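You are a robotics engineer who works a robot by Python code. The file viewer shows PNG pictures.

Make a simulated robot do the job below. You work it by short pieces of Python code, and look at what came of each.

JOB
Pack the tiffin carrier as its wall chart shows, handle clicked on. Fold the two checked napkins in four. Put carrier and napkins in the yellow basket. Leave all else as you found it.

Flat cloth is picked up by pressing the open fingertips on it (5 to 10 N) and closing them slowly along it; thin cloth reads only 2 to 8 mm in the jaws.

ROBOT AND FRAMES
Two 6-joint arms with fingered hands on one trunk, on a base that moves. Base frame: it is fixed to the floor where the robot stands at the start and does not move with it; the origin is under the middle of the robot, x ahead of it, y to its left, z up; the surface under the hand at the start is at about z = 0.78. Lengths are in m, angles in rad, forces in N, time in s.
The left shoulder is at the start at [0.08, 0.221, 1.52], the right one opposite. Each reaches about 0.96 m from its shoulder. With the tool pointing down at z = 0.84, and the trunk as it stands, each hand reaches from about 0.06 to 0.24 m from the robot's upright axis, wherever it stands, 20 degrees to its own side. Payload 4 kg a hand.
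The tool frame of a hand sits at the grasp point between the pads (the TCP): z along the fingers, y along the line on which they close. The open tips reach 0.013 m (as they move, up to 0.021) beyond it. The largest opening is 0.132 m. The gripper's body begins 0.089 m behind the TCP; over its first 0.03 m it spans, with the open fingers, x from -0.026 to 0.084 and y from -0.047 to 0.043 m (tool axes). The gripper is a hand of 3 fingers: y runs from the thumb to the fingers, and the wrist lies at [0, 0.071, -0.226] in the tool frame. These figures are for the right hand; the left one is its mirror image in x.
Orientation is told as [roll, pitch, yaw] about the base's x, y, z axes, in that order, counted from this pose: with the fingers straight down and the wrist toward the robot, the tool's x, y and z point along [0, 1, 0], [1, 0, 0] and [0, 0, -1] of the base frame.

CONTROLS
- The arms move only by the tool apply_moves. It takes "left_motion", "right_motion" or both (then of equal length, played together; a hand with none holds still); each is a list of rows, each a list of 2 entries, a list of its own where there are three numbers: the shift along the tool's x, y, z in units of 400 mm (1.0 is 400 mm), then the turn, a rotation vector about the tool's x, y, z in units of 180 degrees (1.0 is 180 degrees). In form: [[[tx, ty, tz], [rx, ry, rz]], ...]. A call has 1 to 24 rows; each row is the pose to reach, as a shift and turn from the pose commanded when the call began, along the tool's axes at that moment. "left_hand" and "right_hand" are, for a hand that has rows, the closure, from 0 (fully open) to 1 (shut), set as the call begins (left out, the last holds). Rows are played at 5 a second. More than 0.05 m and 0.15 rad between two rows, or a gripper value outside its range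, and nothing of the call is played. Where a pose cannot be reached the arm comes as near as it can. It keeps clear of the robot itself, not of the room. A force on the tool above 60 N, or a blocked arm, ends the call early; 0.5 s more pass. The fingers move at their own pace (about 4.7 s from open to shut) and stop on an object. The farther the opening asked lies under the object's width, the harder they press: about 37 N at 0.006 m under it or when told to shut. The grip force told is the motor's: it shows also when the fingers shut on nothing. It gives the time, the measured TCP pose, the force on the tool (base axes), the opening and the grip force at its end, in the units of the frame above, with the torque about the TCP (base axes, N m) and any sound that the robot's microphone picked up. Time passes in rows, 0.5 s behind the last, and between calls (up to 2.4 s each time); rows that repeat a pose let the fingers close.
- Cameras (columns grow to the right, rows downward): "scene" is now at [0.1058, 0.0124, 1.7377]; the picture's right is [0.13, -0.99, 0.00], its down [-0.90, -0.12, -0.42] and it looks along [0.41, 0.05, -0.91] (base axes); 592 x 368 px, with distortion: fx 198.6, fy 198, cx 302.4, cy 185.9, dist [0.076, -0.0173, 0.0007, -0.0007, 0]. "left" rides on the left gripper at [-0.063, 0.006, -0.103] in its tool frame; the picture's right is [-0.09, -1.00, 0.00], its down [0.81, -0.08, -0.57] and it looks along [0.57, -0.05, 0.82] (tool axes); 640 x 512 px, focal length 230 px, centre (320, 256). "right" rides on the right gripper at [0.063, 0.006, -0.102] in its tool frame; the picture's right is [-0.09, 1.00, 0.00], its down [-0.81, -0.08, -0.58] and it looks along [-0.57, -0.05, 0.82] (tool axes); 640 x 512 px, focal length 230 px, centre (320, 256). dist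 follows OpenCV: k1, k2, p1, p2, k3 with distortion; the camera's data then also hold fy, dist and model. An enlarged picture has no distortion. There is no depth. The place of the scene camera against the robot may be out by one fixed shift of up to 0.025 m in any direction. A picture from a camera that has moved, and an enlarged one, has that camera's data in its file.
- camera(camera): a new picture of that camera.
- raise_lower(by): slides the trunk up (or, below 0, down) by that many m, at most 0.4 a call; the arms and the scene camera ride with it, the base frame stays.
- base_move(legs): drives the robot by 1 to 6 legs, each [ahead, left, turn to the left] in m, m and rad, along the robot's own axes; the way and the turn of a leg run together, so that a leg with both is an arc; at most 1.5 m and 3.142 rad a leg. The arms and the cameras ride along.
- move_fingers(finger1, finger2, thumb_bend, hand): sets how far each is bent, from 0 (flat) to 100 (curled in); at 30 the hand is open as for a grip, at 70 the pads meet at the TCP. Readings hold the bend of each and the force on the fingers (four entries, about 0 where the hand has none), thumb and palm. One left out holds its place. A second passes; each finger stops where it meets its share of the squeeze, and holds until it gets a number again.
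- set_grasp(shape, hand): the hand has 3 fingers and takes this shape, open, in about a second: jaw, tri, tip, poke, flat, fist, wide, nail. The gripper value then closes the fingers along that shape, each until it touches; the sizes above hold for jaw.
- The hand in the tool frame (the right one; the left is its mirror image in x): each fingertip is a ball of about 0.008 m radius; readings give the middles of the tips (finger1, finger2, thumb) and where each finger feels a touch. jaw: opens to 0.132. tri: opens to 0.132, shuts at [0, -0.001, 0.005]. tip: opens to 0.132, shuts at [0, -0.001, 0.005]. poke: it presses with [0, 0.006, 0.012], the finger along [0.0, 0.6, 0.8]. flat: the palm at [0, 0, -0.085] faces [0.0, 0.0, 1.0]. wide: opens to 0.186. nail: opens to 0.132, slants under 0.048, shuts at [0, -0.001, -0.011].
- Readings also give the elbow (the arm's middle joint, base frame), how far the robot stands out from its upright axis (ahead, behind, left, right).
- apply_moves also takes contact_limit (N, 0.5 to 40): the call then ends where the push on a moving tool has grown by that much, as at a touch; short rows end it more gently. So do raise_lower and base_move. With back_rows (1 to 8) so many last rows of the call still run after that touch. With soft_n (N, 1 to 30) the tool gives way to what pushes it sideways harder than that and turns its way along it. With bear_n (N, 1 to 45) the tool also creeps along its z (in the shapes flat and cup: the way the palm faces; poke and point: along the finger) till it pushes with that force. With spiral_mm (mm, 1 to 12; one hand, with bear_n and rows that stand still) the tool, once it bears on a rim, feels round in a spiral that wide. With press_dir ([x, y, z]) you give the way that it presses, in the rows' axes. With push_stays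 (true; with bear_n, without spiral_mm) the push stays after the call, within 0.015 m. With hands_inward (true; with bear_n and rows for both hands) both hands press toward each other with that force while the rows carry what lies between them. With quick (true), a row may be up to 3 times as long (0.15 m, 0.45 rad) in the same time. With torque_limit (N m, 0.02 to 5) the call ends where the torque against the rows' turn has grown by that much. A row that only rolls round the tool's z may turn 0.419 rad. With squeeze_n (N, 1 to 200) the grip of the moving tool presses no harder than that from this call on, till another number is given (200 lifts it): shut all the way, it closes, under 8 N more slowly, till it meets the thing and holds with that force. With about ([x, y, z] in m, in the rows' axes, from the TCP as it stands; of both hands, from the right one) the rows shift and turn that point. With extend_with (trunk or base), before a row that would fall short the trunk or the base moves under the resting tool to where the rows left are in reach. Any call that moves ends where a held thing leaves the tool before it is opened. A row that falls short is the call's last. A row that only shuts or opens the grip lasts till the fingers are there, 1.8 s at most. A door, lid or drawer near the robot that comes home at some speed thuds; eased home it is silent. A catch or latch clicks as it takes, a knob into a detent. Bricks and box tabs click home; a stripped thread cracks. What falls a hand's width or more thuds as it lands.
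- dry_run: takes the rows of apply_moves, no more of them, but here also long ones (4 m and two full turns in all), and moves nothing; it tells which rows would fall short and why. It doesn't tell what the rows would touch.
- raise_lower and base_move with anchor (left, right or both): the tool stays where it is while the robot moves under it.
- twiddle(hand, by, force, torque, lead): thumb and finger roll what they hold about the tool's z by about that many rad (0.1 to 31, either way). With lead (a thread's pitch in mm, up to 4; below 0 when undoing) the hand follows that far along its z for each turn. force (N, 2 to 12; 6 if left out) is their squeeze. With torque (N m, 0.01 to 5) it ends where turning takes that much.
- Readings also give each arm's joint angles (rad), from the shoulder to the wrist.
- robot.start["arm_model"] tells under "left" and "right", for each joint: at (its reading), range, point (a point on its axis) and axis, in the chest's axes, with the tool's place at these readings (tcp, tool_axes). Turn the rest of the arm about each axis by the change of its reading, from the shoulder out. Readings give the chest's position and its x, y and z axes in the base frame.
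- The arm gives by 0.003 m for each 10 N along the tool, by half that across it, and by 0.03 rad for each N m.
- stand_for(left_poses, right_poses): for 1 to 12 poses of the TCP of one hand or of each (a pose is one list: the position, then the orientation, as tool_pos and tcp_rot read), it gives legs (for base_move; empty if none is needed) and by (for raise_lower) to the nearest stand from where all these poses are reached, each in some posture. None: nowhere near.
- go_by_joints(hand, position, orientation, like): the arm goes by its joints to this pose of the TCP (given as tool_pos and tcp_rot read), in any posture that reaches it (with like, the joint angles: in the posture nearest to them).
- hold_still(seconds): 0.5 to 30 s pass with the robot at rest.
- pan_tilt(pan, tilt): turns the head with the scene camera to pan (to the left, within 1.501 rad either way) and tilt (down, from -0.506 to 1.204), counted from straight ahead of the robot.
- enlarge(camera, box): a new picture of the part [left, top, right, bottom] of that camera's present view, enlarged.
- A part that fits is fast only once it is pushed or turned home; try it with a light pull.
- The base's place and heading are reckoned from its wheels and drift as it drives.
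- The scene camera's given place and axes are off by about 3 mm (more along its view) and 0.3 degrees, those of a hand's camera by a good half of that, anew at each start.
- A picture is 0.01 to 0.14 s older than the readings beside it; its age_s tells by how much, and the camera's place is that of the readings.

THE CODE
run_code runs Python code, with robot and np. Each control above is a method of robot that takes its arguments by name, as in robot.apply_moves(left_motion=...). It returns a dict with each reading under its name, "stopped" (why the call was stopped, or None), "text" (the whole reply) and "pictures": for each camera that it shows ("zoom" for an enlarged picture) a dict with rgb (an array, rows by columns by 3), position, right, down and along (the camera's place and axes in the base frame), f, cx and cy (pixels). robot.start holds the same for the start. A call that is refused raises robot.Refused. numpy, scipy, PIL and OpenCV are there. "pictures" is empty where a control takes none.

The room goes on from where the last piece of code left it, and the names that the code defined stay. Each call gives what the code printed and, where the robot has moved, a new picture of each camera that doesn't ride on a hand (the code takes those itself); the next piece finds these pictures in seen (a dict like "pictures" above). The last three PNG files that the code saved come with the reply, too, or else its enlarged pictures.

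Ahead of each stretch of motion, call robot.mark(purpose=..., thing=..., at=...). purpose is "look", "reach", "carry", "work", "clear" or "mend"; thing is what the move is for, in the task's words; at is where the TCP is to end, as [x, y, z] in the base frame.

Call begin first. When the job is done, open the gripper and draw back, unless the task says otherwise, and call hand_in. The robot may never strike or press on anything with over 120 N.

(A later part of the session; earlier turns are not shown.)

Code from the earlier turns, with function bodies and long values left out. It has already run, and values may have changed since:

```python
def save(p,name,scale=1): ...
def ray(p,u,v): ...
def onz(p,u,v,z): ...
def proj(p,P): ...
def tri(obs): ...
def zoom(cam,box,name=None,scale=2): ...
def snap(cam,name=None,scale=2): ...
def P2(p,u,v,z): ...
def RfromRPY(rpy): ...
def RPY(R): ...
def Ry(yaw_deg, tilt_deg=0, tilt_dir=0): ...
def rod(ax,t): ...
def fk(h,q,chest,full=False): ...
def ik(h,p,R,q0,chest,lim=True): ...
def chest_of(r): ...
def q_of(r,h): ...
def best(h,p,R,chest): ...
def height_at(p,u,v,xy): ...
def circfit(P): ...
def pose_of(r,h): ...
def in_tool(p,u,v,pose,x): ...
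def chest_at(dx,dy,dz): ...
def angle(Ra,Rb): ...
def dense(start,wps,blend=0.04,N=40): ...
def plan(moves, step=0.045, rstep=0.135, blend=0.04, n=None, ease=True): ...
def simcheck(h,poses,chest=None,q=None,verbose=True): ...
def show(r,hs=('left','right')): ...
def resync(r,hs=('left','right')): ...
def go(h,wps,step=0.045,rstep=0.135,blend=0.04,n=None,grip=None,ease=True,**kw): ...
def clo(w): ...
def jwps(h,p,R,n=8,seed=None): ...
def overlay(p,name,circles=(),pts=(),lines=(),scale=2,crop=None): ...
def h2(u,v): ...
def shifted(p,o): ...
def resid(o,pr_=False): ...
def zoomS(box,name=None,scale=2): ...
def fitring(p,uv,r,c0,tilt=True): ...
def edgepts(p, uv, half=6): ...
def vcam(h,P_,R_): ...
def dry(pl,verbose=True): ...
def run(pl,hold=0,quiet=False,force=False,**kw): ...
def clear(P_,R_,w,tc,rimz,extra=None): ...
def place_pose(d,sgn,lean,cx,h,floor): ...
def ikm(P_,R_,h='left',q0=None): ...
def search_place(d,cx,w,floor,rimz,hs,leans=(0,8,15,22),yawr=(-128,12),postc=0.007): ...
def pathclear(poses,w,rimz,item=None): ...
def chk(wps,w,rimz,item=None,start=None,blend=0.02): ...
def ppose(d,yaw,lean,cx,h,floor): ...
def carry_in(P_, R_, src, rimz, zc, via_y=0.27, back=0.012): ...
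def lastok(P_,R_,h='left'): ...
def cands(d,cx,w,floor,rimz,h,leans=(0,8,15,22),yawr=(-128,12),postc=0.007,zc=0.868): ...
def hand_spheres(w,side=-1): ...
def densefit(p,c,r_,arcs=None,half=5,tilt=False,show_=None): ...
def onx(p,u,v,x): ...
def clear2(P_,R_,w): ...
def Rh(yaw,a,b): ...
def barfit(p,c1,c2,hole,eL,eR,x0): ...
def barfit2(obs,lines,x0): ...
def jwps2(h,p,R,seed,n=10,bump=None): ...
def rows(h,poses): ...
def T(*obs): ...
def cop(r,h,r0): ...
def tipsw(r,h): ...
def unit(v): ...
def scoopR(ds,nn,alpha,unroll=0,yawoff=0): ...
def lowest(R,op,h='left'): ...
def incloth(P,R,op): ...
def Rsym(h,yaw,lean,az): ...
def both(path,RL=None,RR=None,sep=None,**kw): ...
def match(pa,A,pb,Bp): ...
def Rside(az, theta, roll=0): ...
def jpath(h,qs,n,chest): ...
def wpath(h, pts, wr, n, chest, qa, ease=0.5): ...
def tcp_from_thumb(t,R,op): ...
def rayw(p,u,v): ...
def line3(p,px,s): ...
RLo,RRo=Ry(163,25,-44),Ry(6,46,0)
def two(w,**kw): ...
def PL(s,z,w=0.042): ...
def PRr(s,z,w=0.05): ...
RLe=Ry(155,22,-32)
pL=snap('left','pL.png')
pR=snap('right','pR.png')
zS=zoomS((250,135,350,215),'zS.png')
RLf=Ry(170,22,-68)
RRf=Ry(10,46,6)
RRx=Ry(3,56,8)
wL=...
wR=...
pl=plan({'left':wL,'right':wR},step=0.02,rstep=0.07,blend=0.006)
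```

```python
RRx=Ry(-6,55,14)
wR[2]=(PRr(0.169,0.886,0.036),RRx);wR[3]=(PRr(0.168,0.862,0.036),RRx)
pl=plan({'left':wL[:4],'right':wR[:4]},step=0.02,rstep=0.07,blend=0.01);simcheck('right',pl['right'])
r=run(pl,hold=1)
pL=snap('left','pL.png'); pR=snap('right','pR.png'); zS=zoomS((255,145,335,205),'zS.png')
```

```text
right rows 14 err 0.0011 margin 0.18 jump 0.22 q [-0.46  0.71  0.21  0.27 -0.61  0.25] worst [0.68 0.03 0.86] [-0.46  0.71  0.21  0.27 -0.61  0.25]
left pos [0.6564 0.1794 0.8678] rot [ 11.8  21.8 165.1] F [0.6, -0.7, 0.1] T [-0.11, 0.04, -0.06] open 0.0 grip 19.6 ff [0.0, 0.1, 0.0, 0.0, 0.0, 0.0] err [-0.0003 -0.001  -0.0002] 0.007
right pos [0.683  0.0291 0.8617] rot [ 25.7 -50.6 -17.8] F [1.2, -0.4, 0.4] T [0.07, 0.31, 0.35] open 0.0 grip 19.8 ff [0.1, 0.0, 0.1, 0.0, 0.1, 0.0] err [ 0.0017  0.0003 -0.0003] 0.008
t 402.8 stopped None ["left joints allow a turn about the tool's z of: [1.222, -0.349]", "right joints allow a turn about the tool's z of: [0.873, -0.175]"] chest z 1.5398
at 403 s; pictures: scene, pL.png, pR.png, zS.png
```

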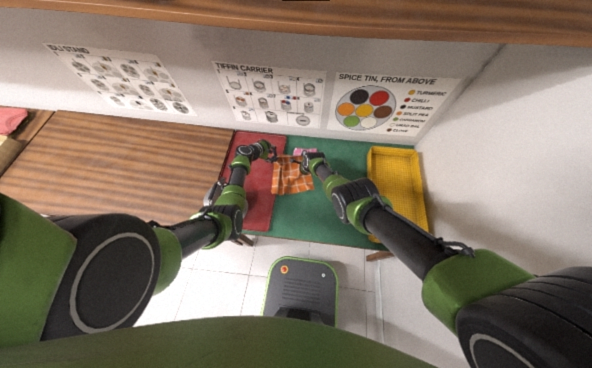

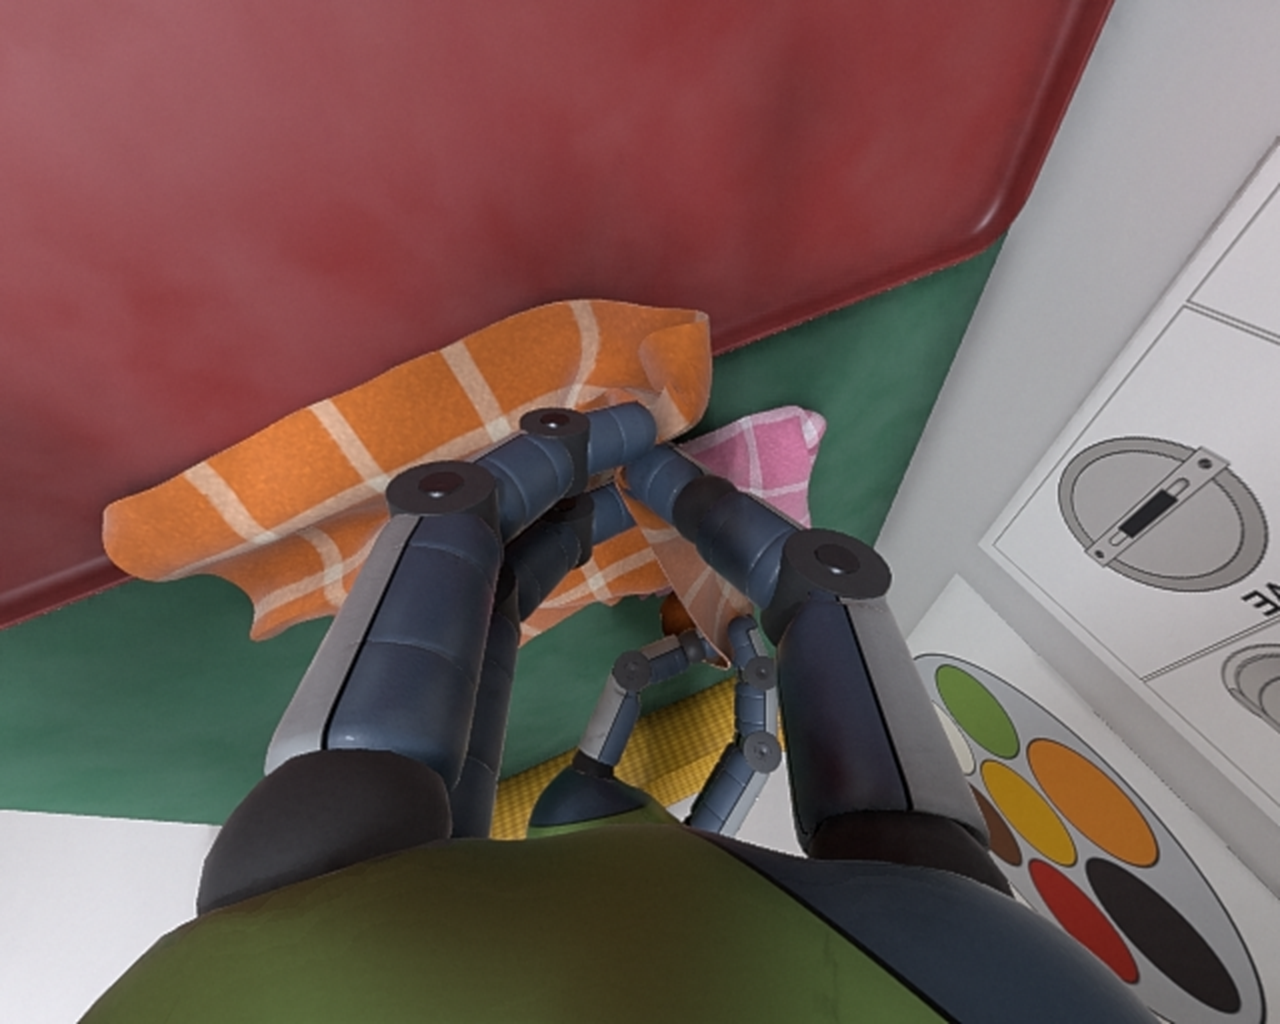

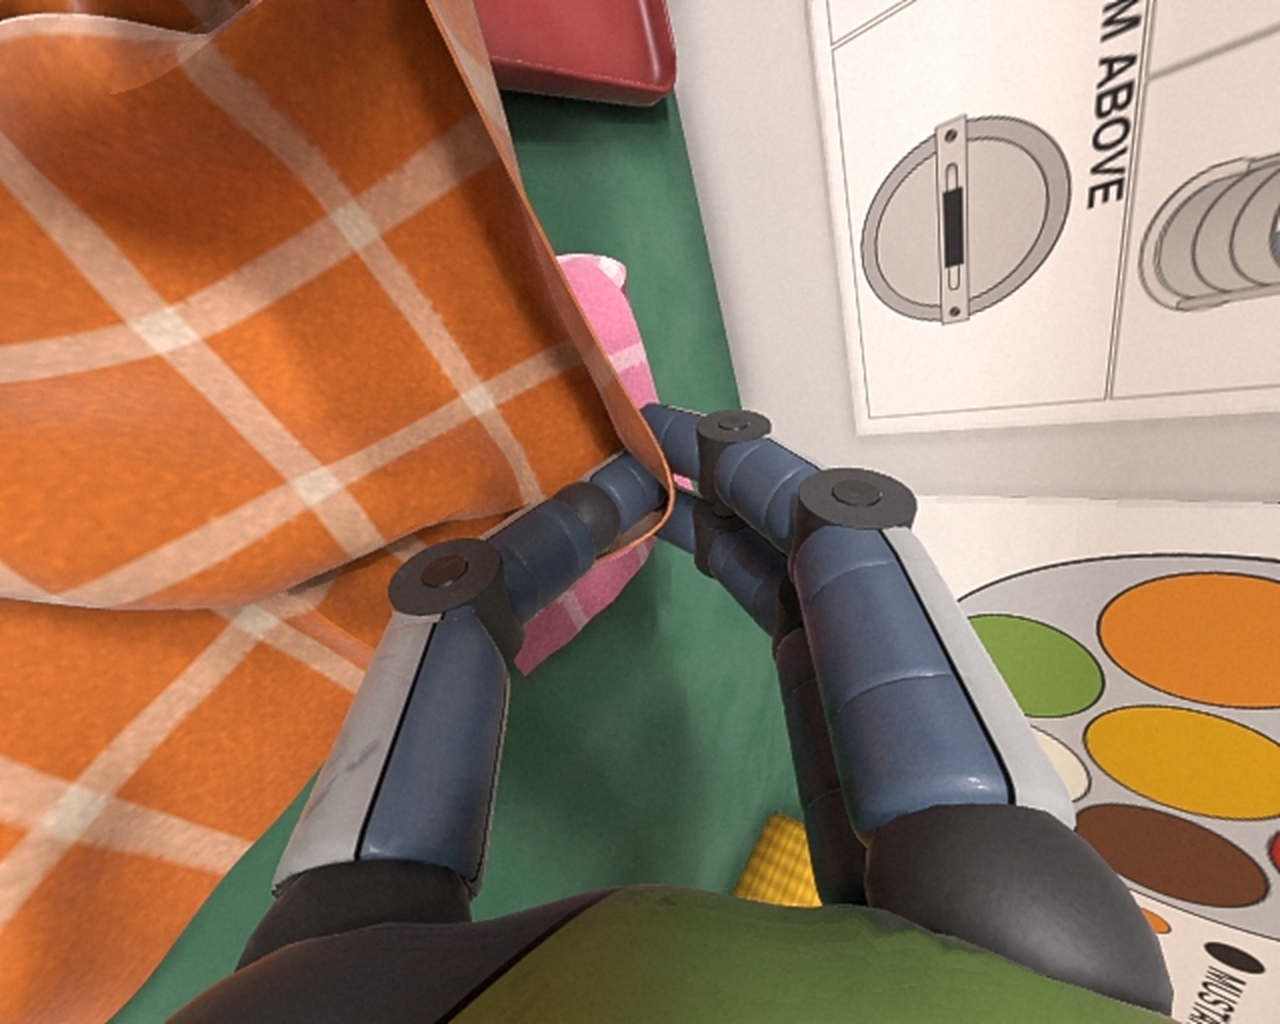

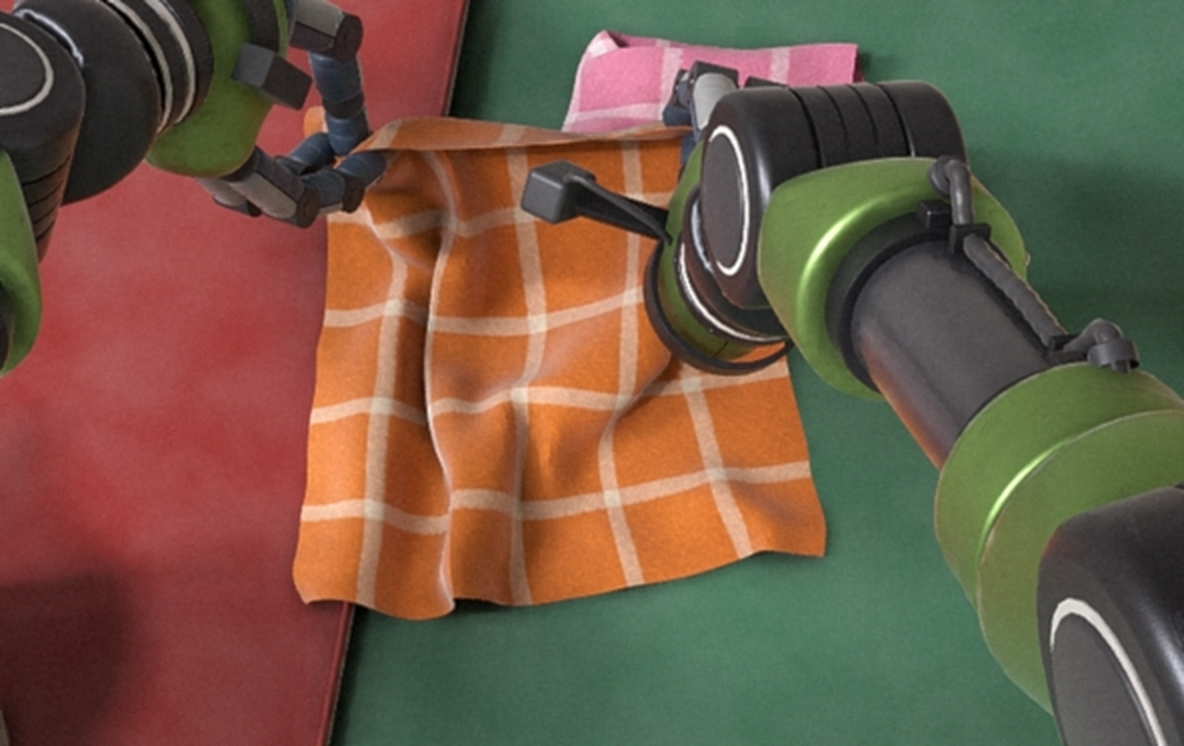

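```python
print('BL',P2(zS,304,603,0.79).round(3),P2(pL,103,510,0.79).round(3),'BR',P2(zS,824,556,0.784).round(3))
for nm,a,b in[('L1',(301,514),(190,468)),('L2',(311,414),(314,406)),('L3',(323,319),(449,347)),('L4',(329,217),(582,300))]:print(nm,T((zS,*a),(pL,*b)))
for nm,a,b in[('s1r2',(693,383),(75,815)),('s2r3',(630,297),(315,487)),('s3r3',(537,323),(168,330))]:print(nm,T((zS,*a),(pR,*b)))
print(P2(zS,808,470,0.783).round(3),P2(zS,788,373,0.783).round(3),P2(pR,240,860,0.783).round(3),P2(pR,258,622,0.785).round(3))
```

```text
BL [0.479 0.171 0.79 ] [0.493 0.177 0.79 ] BR [ 0.531 -0.043  0.784]
L1 (array([0.5209, 0.1801, 0.7869]), [0.0015, 0.0015])
L2 (array([0.568 , 0.1859, 0.7871]), [0.0006, 0.0006])
L3 (array([0.6166, 0.1898, 0.7856]), [0.0012, 0.0012])
L4 (array([0.6638, 0.1951, 0.7951]), [0.0014, 0.0014])
s1r2 (array([0.5762, 0.023 , 0.8377]), [0.0036, 0.0036])
s2r3 (array([0.628 , 0.054 , 0.8152]), [0.0001, 0.0001])
s3r3 (array([0.6241, 0.0955, 0.7895]), [0.0001, 0.0001])
[ 0.571 -0.031  0.783] [ 0.617 -0.017  0.783] [ 0.573 -0.032  0.783] [0.606 0.024 0.785]
at 403 s; pictures: none, as the robot has not moved
```

```python
wL=[((0.643,0.178,0.895),RLo),((0.61,0.174,0.91),RLo),((0.56,0.166,0.895),Ry(166,24,-55)),((0.522,0.158,0.862),RLf),((0.506,0.152,0.84),RLf)]
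wR=[((0.676,0.029,0.886),Ry(-2,54,12)),((0.648,0.026,0.90),Ry(3,51,9)),((0.60,0.018,0.884),RRf),((0.562,0.010,0.85),RRf),((0.544,0.007,0.826),RRf)]
for (p,_),(q,_) in zip(wL,wR):print(np.linalg.norm(np.array(p)-q).round(3))
robot.mark(purpose='work',thing='first fold of the orange napkin',at=list(wL[-1][0]))
r=run(plan({'left':wL,'right':wR},step=0.018,rstep=0.07,blend=0.012),hold=1)
pL=snap('left','pL.png'); pR=snap('right','pR.png'); zS=zoomS((255,145,335,205),'zS.png')
```

```text
0.153
0.153
0.154
0.154
0.151
left pos [0.5057 0.1516 0.8399] rot [ 18.7  11.2 171.6] F [0.0, -0.5, -0.1] T [-0.05, -0.06, 0.01] open 0.0 grip 20.2 ff [0.0, 0.0, 0.1, 0.0, 0.0, 0.1] err [-0.0003 -0.0004 -0.0001] 0.007
right pos [0.5456 0.006  0.8257] rot [ -4.7 -46.1  12.7] F [1.1, -1.1, 0.8] T [0.21, 0.32, 0.27] open 0.0 grip 20.1 ff [0.0, 0.1, 0.1, 0.0, 0.1, 0.0] err [ 0.0016 -0.001  -0.0003] 0.013
t 406.0 stopped None ["left joints allow a turn about the tool's z of: [5.76, -0.175]", "right joints allow a turn about the tool's z of: [1.745, -3.665]"] chest z 1.5398
at 406 s; pictures: scene, pL.png, pR.png, zS.png
```

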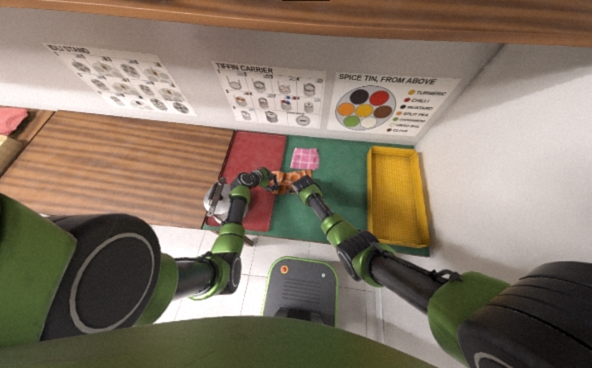

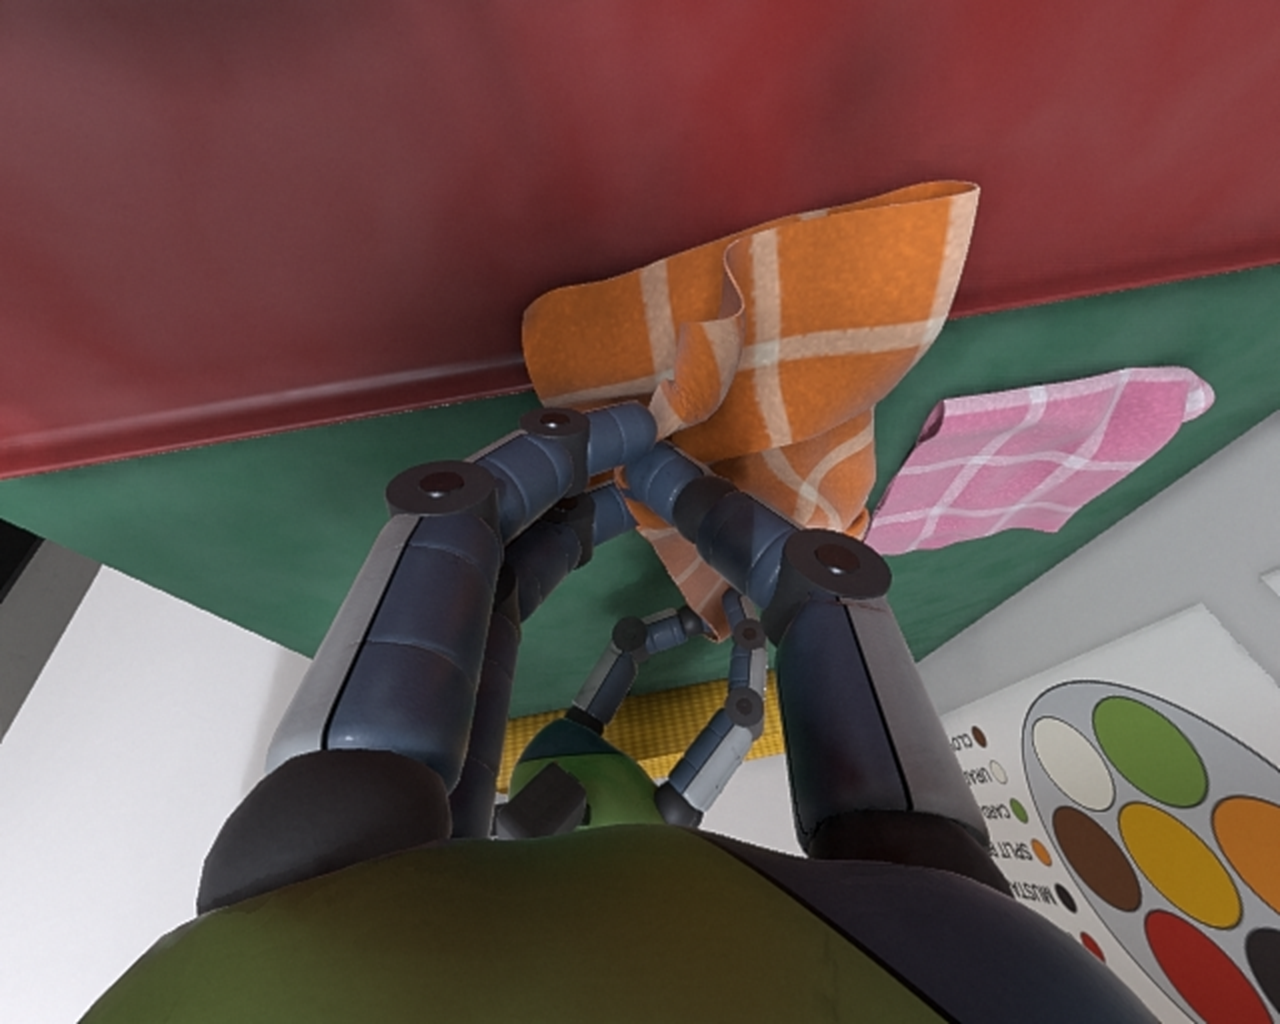

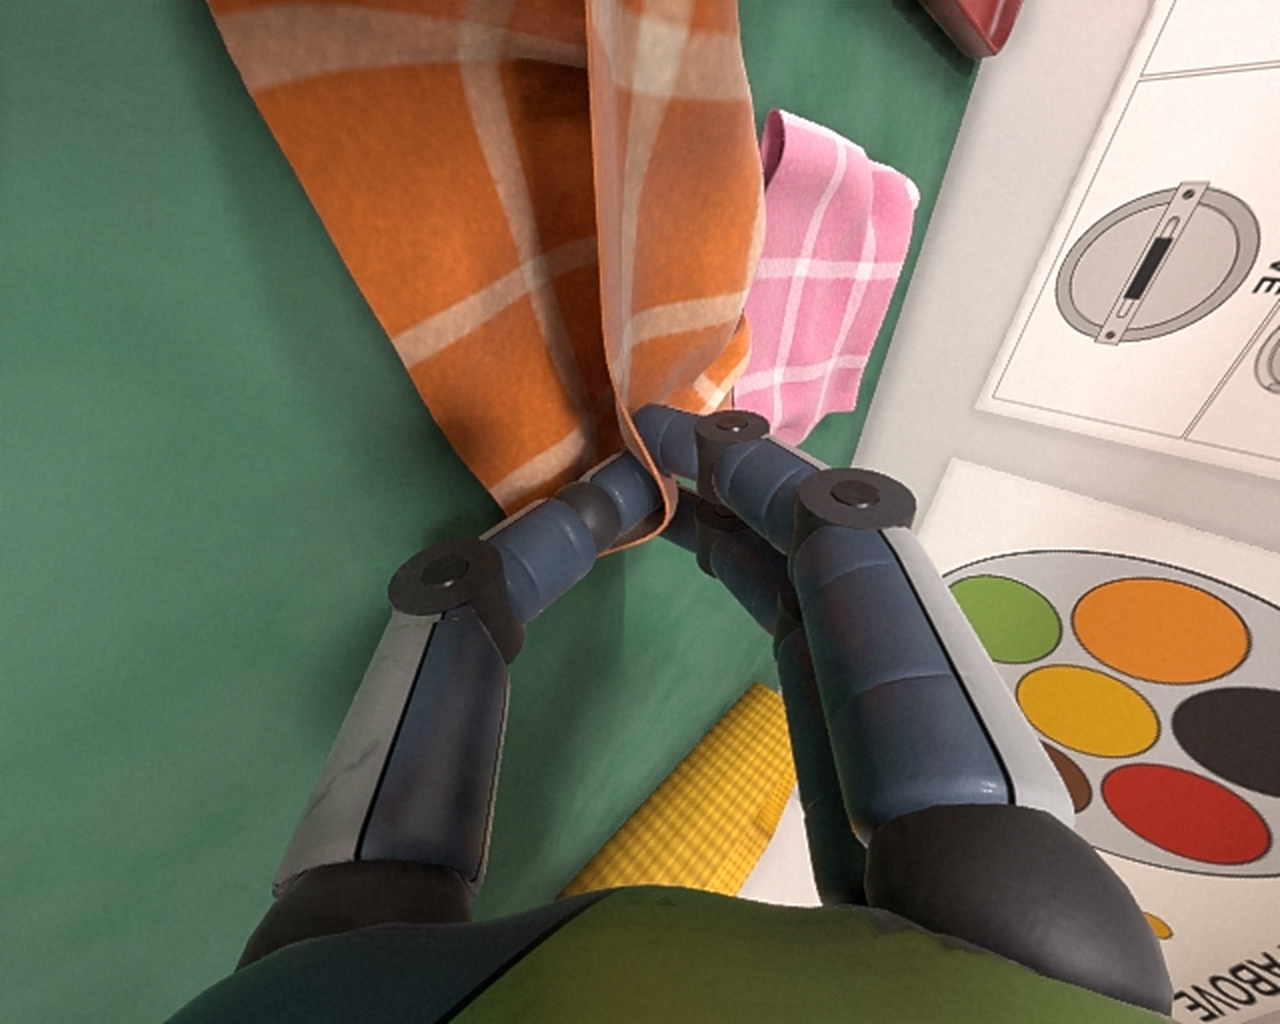

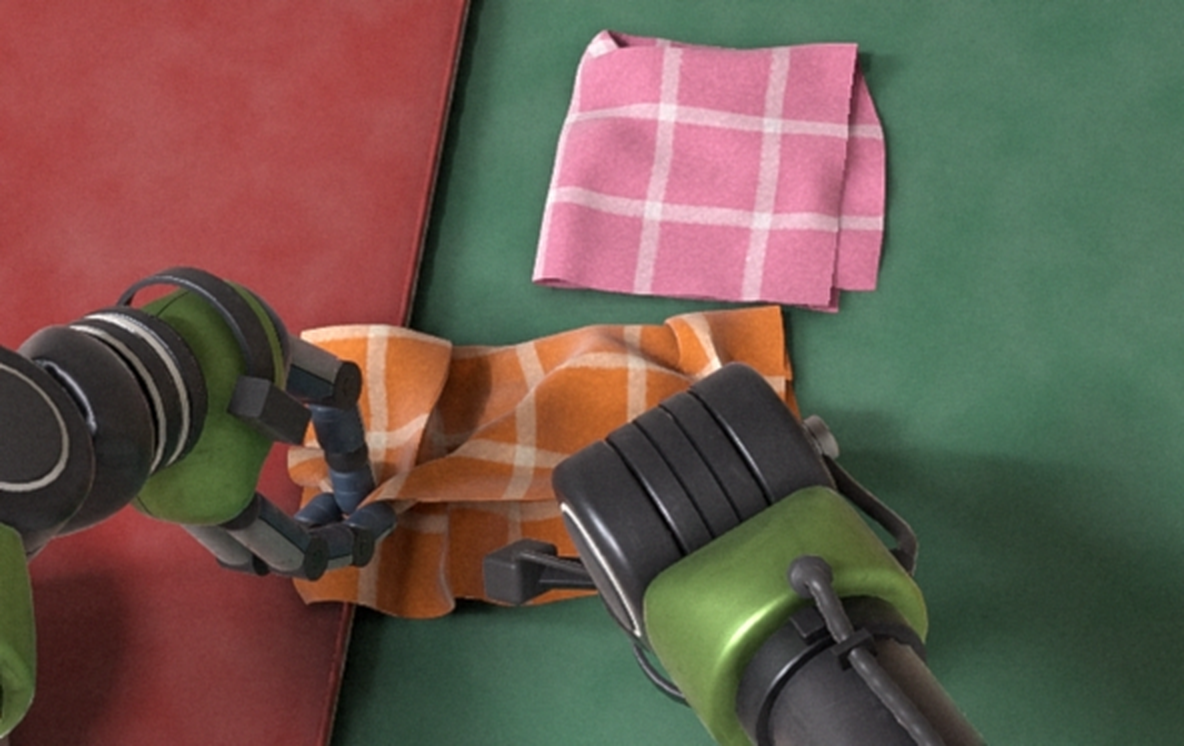

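```python
robot.mark(purpose='work',thing='first fold of the orange napkin',at=[0.488,0.146,0.822])
r=run(plan({'left':[((0.488,0.146,0.822),RLf)],'right':[((0.531,0.007,0.807),RRf)]},step=0.008),hold=0)
robot.mark(purpose='clear',thing='let go of the orange napkin',at=[0.46,0.15,0.84])
pl={'left':[(np.array(p),RLf) for p in[(0.487,0.146,0.823),(0.486,0.146,0.825),(0.484,0.146,0.827),(0.481,0.147,0.828),(0.476,0.148,0.828),(0.469,0.15,0.828),(0.461,0.151,0.829),(0.453,0.152,0.832),(0.447,0.152,0.84)]],
    'right':[(np.array(p),RRf) for p in[(0.530,0.007,0.809),(0.529,0.007,0.812),(0.527,0.007,0.815),(0.524,0.006,0.817),(0.519,0.004,0.818),(0.511,0.001,0.818),(0.502,-0.002,0.819),(0.493,-0.005,0.823),(0.486,-0.008,0.832)]]}
r=run(pl,hold=1,left_hand=float(clo(0.03)),right_hand=float(clo(0.028)))
pL=snap('left','pL.png'); pR=snap('right','pR.png'); zS=zoomS((255,145,335,205),'zS.png')
```

```text
left pos [0.4874 0.1457 0.8224] rot [ 18.7  11.2 171.6] F [0.8, 0.7, 0.0] T [-0.1, 0.08, -0.07] open 0.0 grip 20.0 ff [0.0, 0.1, 0.1, 0.0, 0.1, 0.1] err [-0.0006 -0.0003  0.0004] 0.007
right pos [0.5328 0.0063 0.807 ] rot [ -4.7 -46.1  12.7] F [1.4, -1.9, 0.4] T [0.2, 0.29, 0.25] open 0.0 grip 19.9 ff [0.0, 0.0, 0.1, 0.0, 0.1, 0.0] err [ 0.0018 -0.0007  0.    ] 0.013
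t 407.7 stopped None ["left joints allow a turn about the tool's z of: [5.76, -0.349]", "right joints allow a turn about the tool's z of: [1.745, -1.571]"] chest z 1.5398
left pos [0.4467 0.1518 0.8407] rot [ 18.7  11.2 171.6] F [0.1, 0.9, -0.7] T [-0.16, -0.02, -0.06] open 0.0328 grip 0.0 ff [0.0, 0.0, 0.1, 0.1, 0.0, 0.0] err [-0.0003 -0.0002  0.0007] 0.007
right pos [ 0.4872 -0.0097  0.8317] rot [ -4.8 -46.1  12.7] F [1.1, -1.6, 0.0] T [0.12, 0.22, 0.16] open 0.0286 grip 0.1 ff [0.0, 0.1, 0.0, 0.0, 0.0, 0.1] err [ 0.0012 -0.0017 -0.0003] 0.013
t 410.3 stopped None ["left joints allow a turn about the tool's z of: [5.76, -0.349]", "right joints allow a turn about the tool's z of: [1.745, -3.84]"] chest z 1.5398
at 410 s; pictures: scene, pL.png, pR.png, zS.png
```

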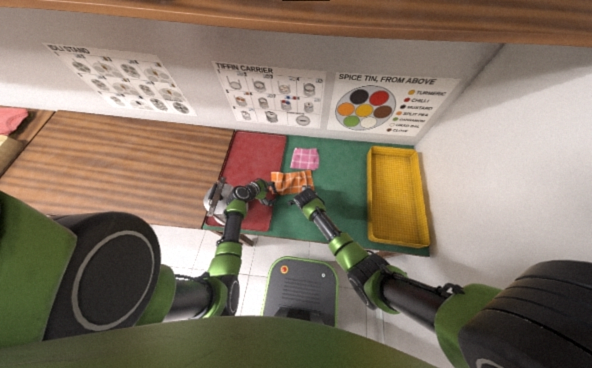

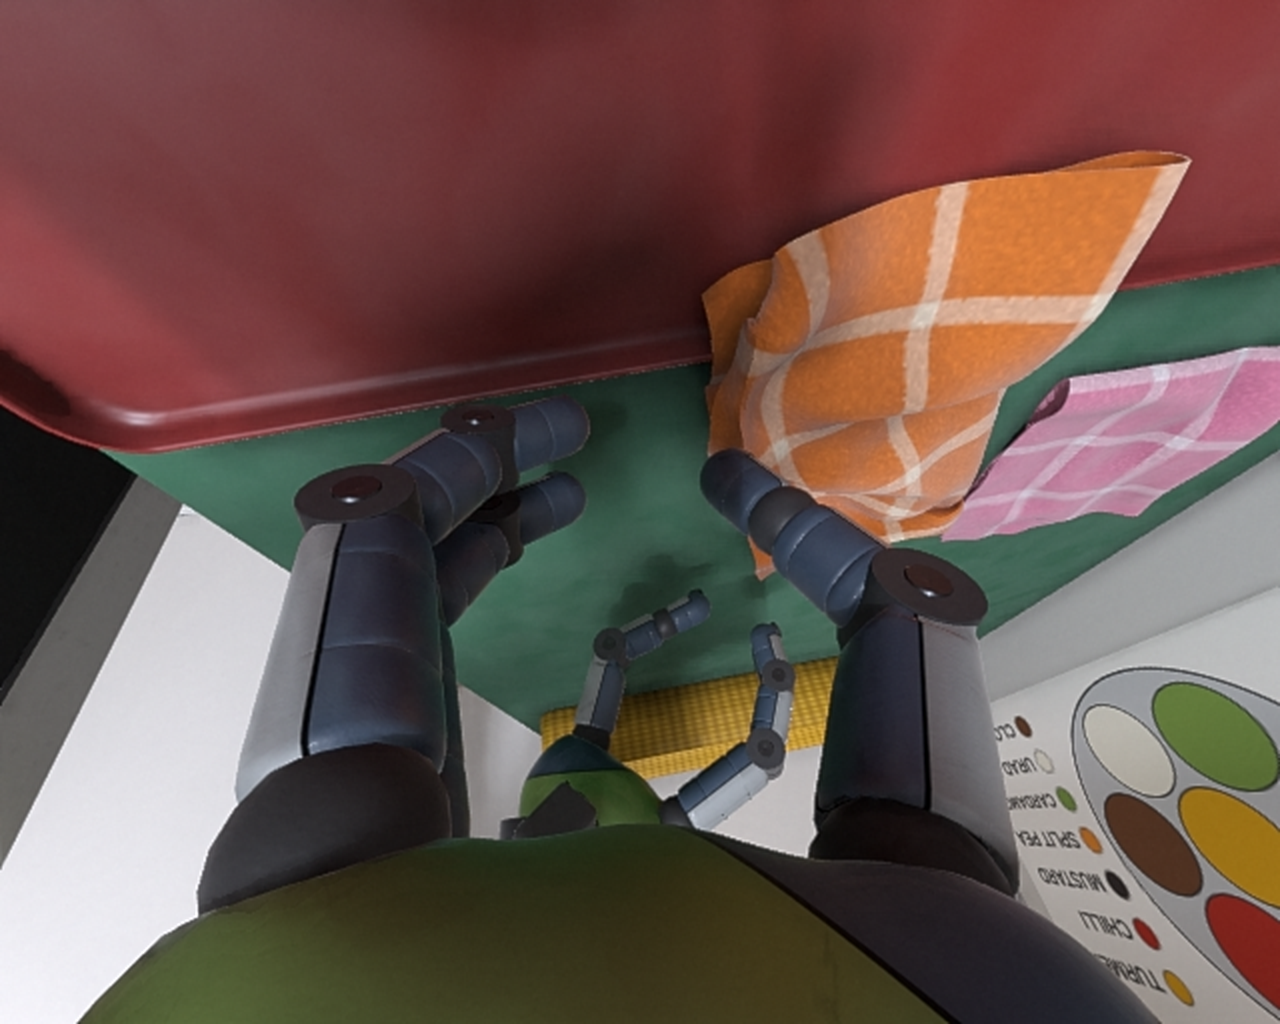

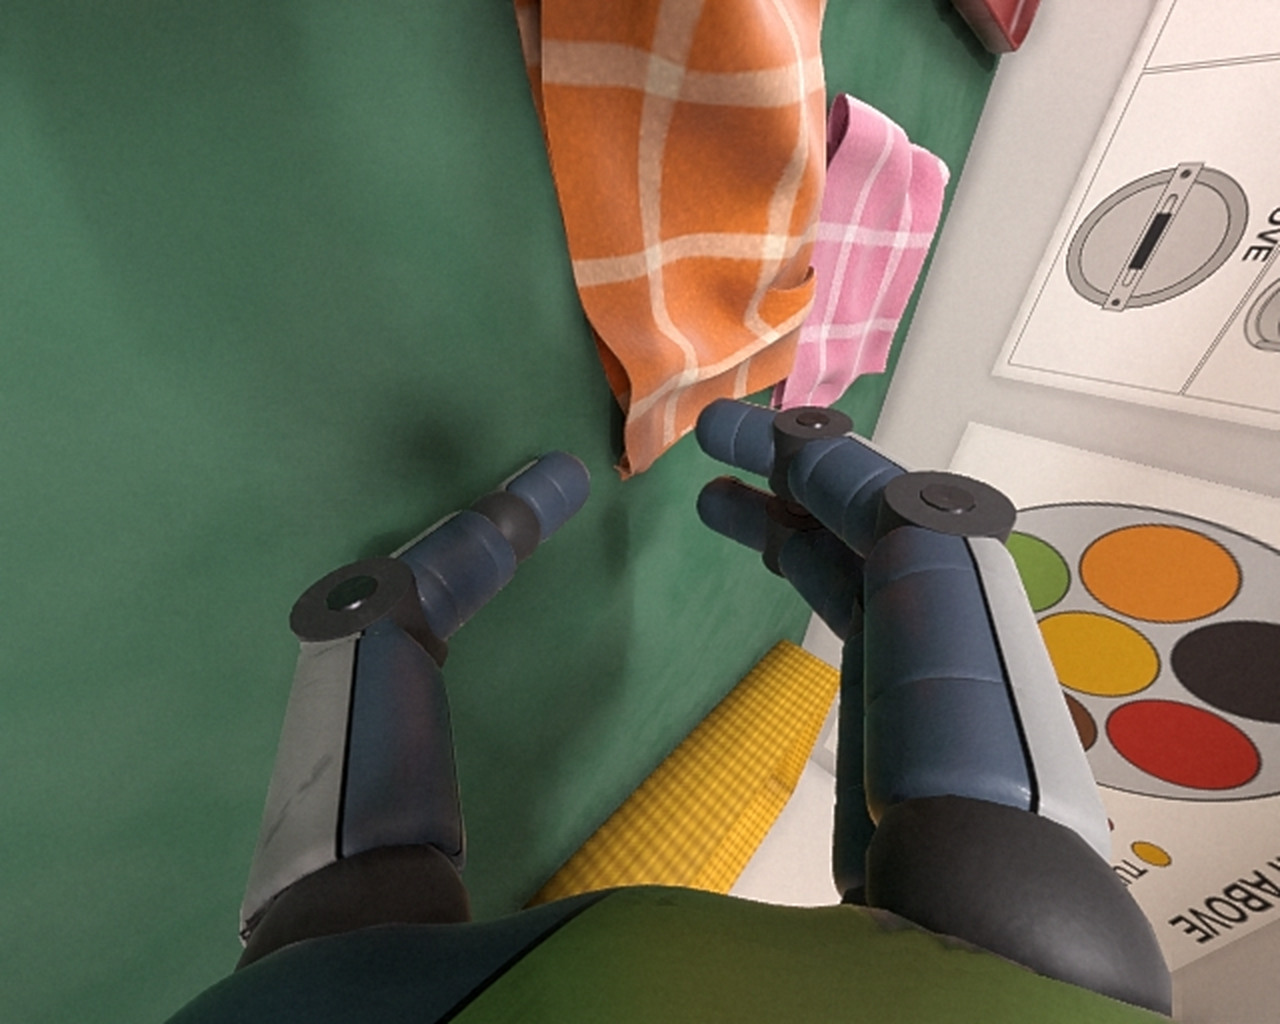

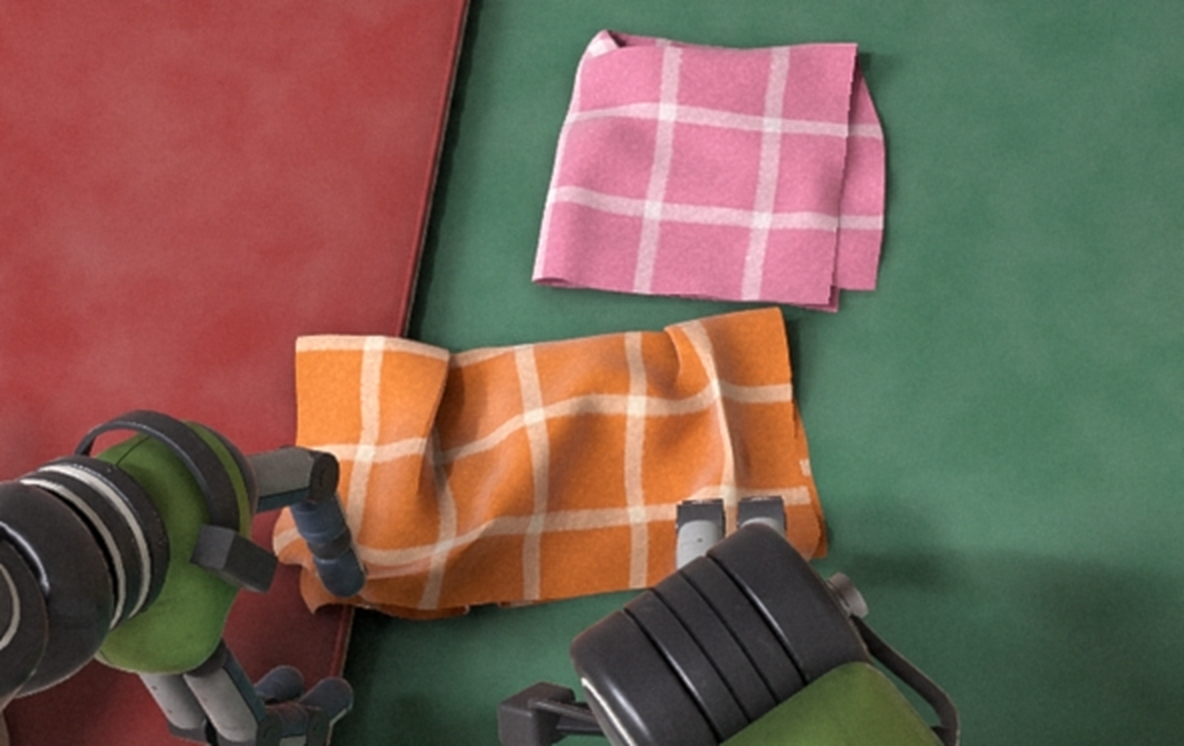

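```python
zL=zoom('left',(330,60,610,270),'zL.png')
zS2=zoomS((268,168,318,200),'zS2.png')
print('crease L',T((zS,297,337),(pL,1190,159)),'r4 edge',T((zS,296,453),(pL,955,183)),'r4 s5',T((zS,366,450),(pL,922,316)),'crease s5',T((zS,372,343),(pL,1097,306)))
print('crease R',P2(zS,780,308,0.795).round(3),'R r4',T((zS,792,392),(pR,742,392)),'R r5',T((zS,808,496),(pR,670,447)),'BR',P2(zS,826,556,0.783).round(3))
print('s1r4',T((zS,717,393),(pR,768,338)),'s2r4',T((zS,637,405),(pR,775,245)),'s3r4',T((zS,535,415),(pR,808,88)),'s3r5',T((zS,538,522),(pR,665,78)))
```

```text
crease L (array([0.5952, 0.1953, 0.8014]), [0.0014, 0.0014]) r4 edge (array([0.5475, 0.1891, 0.7838]), [0.0016, 0.0016]) r4 s5 (array([0.5468, 0.1566, 0.7962]), [0.0019, 0.0019]) crease s5 (array([0.5925, 0.1608, 0.809 ]), [0.0014, 0.0014])
crease R [ 0.642 -0.01   0.795] R r4 (array([ 0.6071, -0.0183,  0.7861]), [0.0022, 0.0022]) R r5 (array([ 0.5571, -0.0328,  0.7854]), [0.0, 0.0]) BR [ 0.531 -0.044  0.783]
s1r4 (array([0.5927, 0.0122, 0.803 ]), [0.0009, 0.0009]) s2r4 (array([0.5812, 0.0455, 0.805 ]), [0.001, 0.001]) s3r4 (array([0.5654, 0.0855, 0.8154]), [0.0002, 0.0002]) s3r5 (array([0.5237, 0.0797, 0.7983]), [0.001, 0.001])
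at 410 s; pictures: zL.png, zS2.png
```

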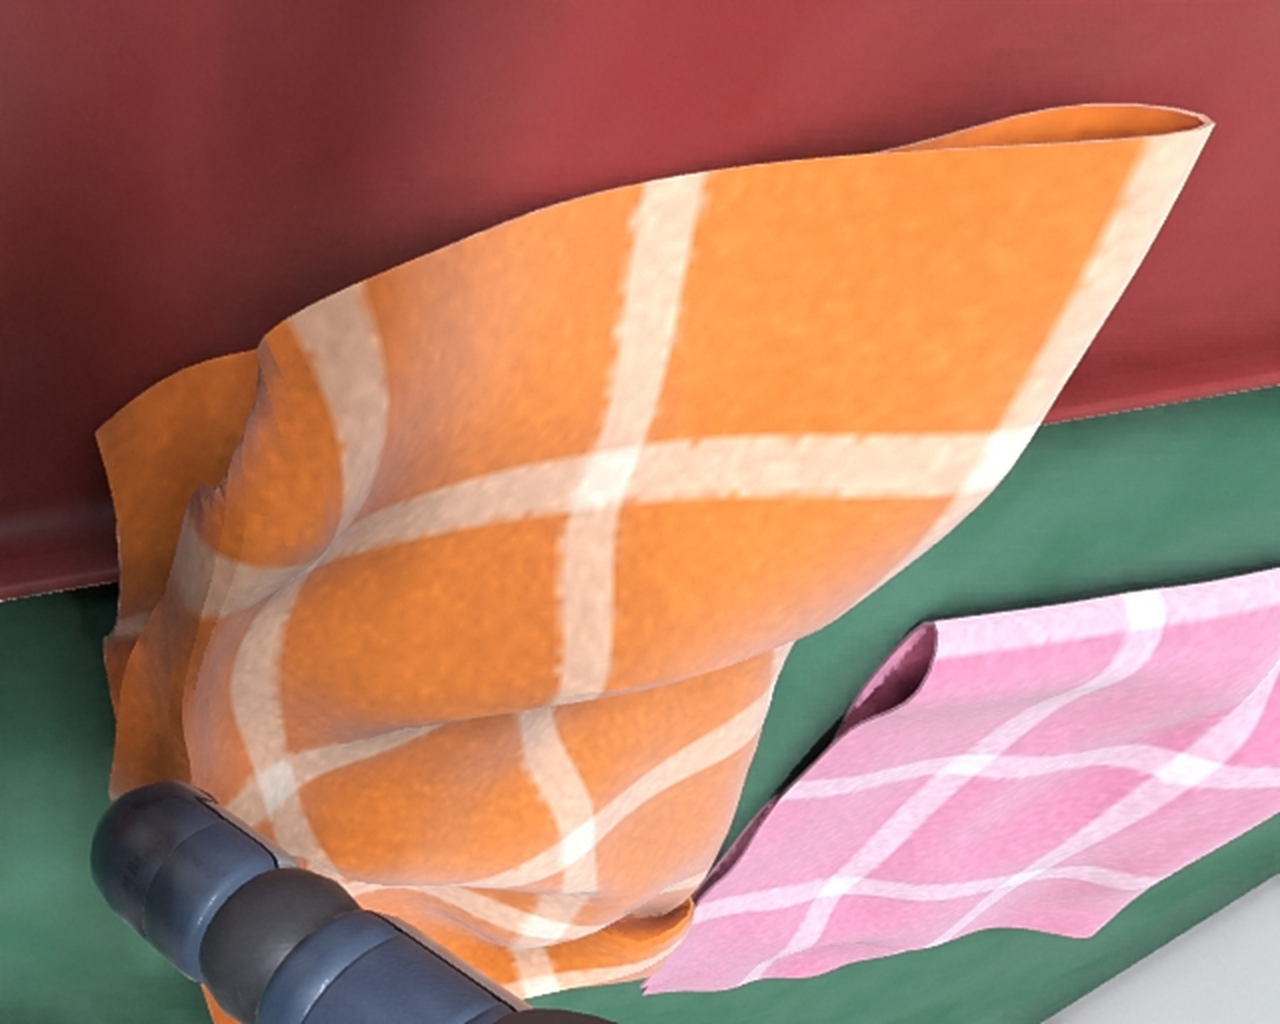

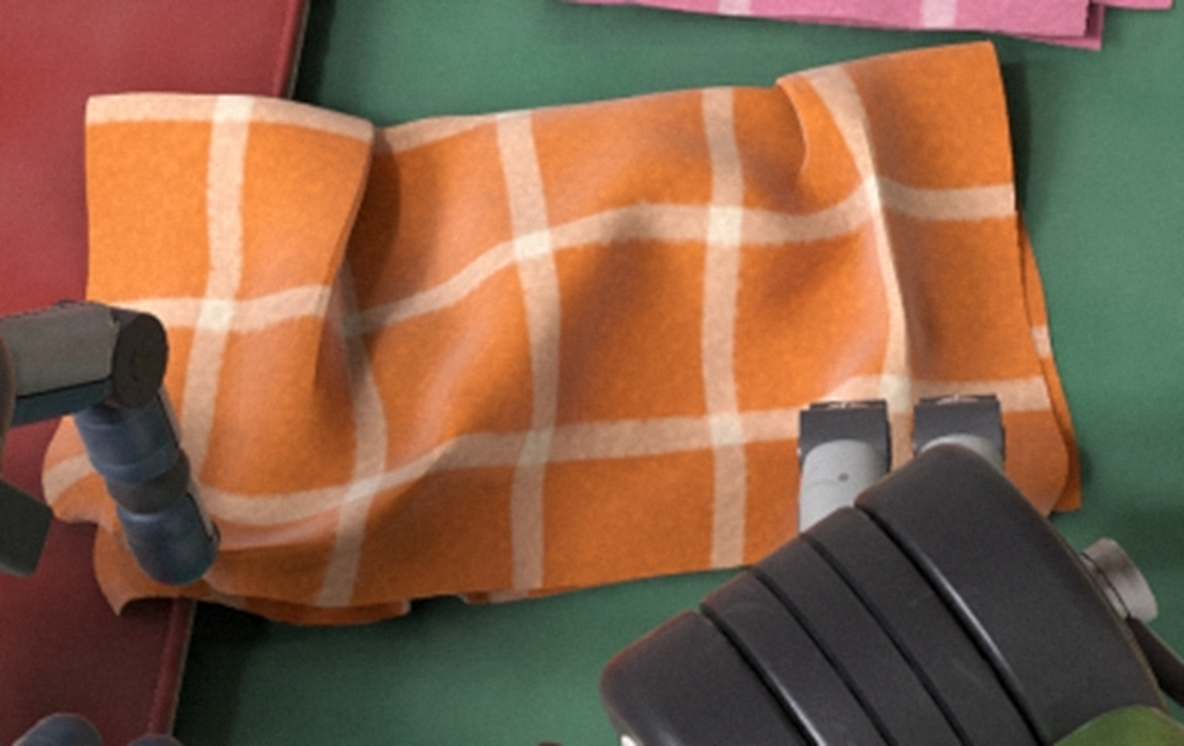

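```python
RLg=Ry(91,4,91);RRp=Ry(-55,28,25)
f2=np.array([-0.012,0.006,0.005])
pin=np.array([0.586,-0.009,0.7925])
pRp=pin-RRp@f2;print(pRp,lowest(RRp,0,'right'))
pl=plan({'left':[((0.47,0.157,0.868),Ry(150,15,-66)),((0.52,0.17,0.865),Ry(108,2,0)),((0.538,0.1755,0.835),RLg)],
         'right':[((0.51,-0.012,0.855),Ry(-6,42,10)),((0.57,-0.008,0.85),Ry(-42,31,21)),(pRp+[0,0,0.025],RRp)]},step=0.025,rstep=0.125,blend=0.02)
for h in pl: simcheck(h,pl[h])
simcheck('right',pl['right']+[(pRp,RRp)]);simcheck('left',pl['left']+[(np.array([0.538,0.1755,0.797]),RLg)])
robot.mark(purpose='reach',thing='short edge of the orange napkin',at=[0.538,0.1755,0.835])
r=run(pl,hold=1,left_hand=float(clo(0.052)),right_hand=float(clo(0.004)))
pL=snap('left','pL.png'); pR=snap('right','pR.png'); zS=zoomS((255,145,335,205),'zS.png')
```

```text
[0.5891 0.0013 0.802 ] {'tip': np.float64(-0.0188), 'dip': np.float64(-0.0064), 'pip': np.float64(0.0149), 'thumb': np.float64(-0.0137), 'tdip': np.float64(-0.0025), 'tpip': np.float64(0.0159), 'cam': np.float64(0.1158)}
left rows 13 err 0.0000 margin 0.60 jump 0.12 q [ 0.11  0.31  0.99  0.64 -1.4   1.33] worst [0.54 0.18 0.84] [ 0.11  0.31  0.99  0.64 -1.4   1.33]
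right rows 13 err 0.0000 margin 0.61 jump 0.13 q [-0.34  0.46  0.65  0.86 -1.04  0.69] worst [0.59 0.   0.83] [-0.34  0.46  0.65  0.86 -1.04  0.69]
right rows 14 err 0.0013 margin 0.18 jump 0.43 q [-0.34  0.64  0.21  1.   -0.89  0.44] worst [0.59 0.   0.8 ] [-0.34  0.64  0.21  1.   -0.89  0.44]
left rows 14 err 0.0002 margin 0.60 jump 0.23 q [ 0.11  0.38  0.75  0.66 -1.27  1.23] worst [0.54 0.18 0.84] [ 0.11  0.31  0.99  0.64 -1.4   1.33]
left pos [0.5374 0.175  0.8361] rot [ 0.3 -4.  90.8] F [-0.6, 0.8, 0.2] T [-0.11, -0.09, 0.01] open 0.0523 grip 0.1 ff [0.1, 0.0, 0.0, 0.0, 0.0, 0.0] err [-0.0006 -0.0005  0.0011] 0.006
right pos [ 0.5907 -0.0001  0.8273] rot [ 27.6  -5.1 -56. ] F [0.8, -1.5, 0.2] T [0.12, 0.19, 0.14] open 0.0039 grip 0.0 ff [0.0, 0.0, 0.0, 0.0, 0.0, 0.1] err [ 0.0016 -0.0014  0.0003] 0.008
t 413.4 stopped None ["left joints allow a turn about the tool's z of: [4.712, -1.396]", "right joints allow a turn about the tool's z of: [1.396, -4.363]"] chest z 1.5398
at 413 s; pictures: scene, pL.png, pR.png, zS.png
```

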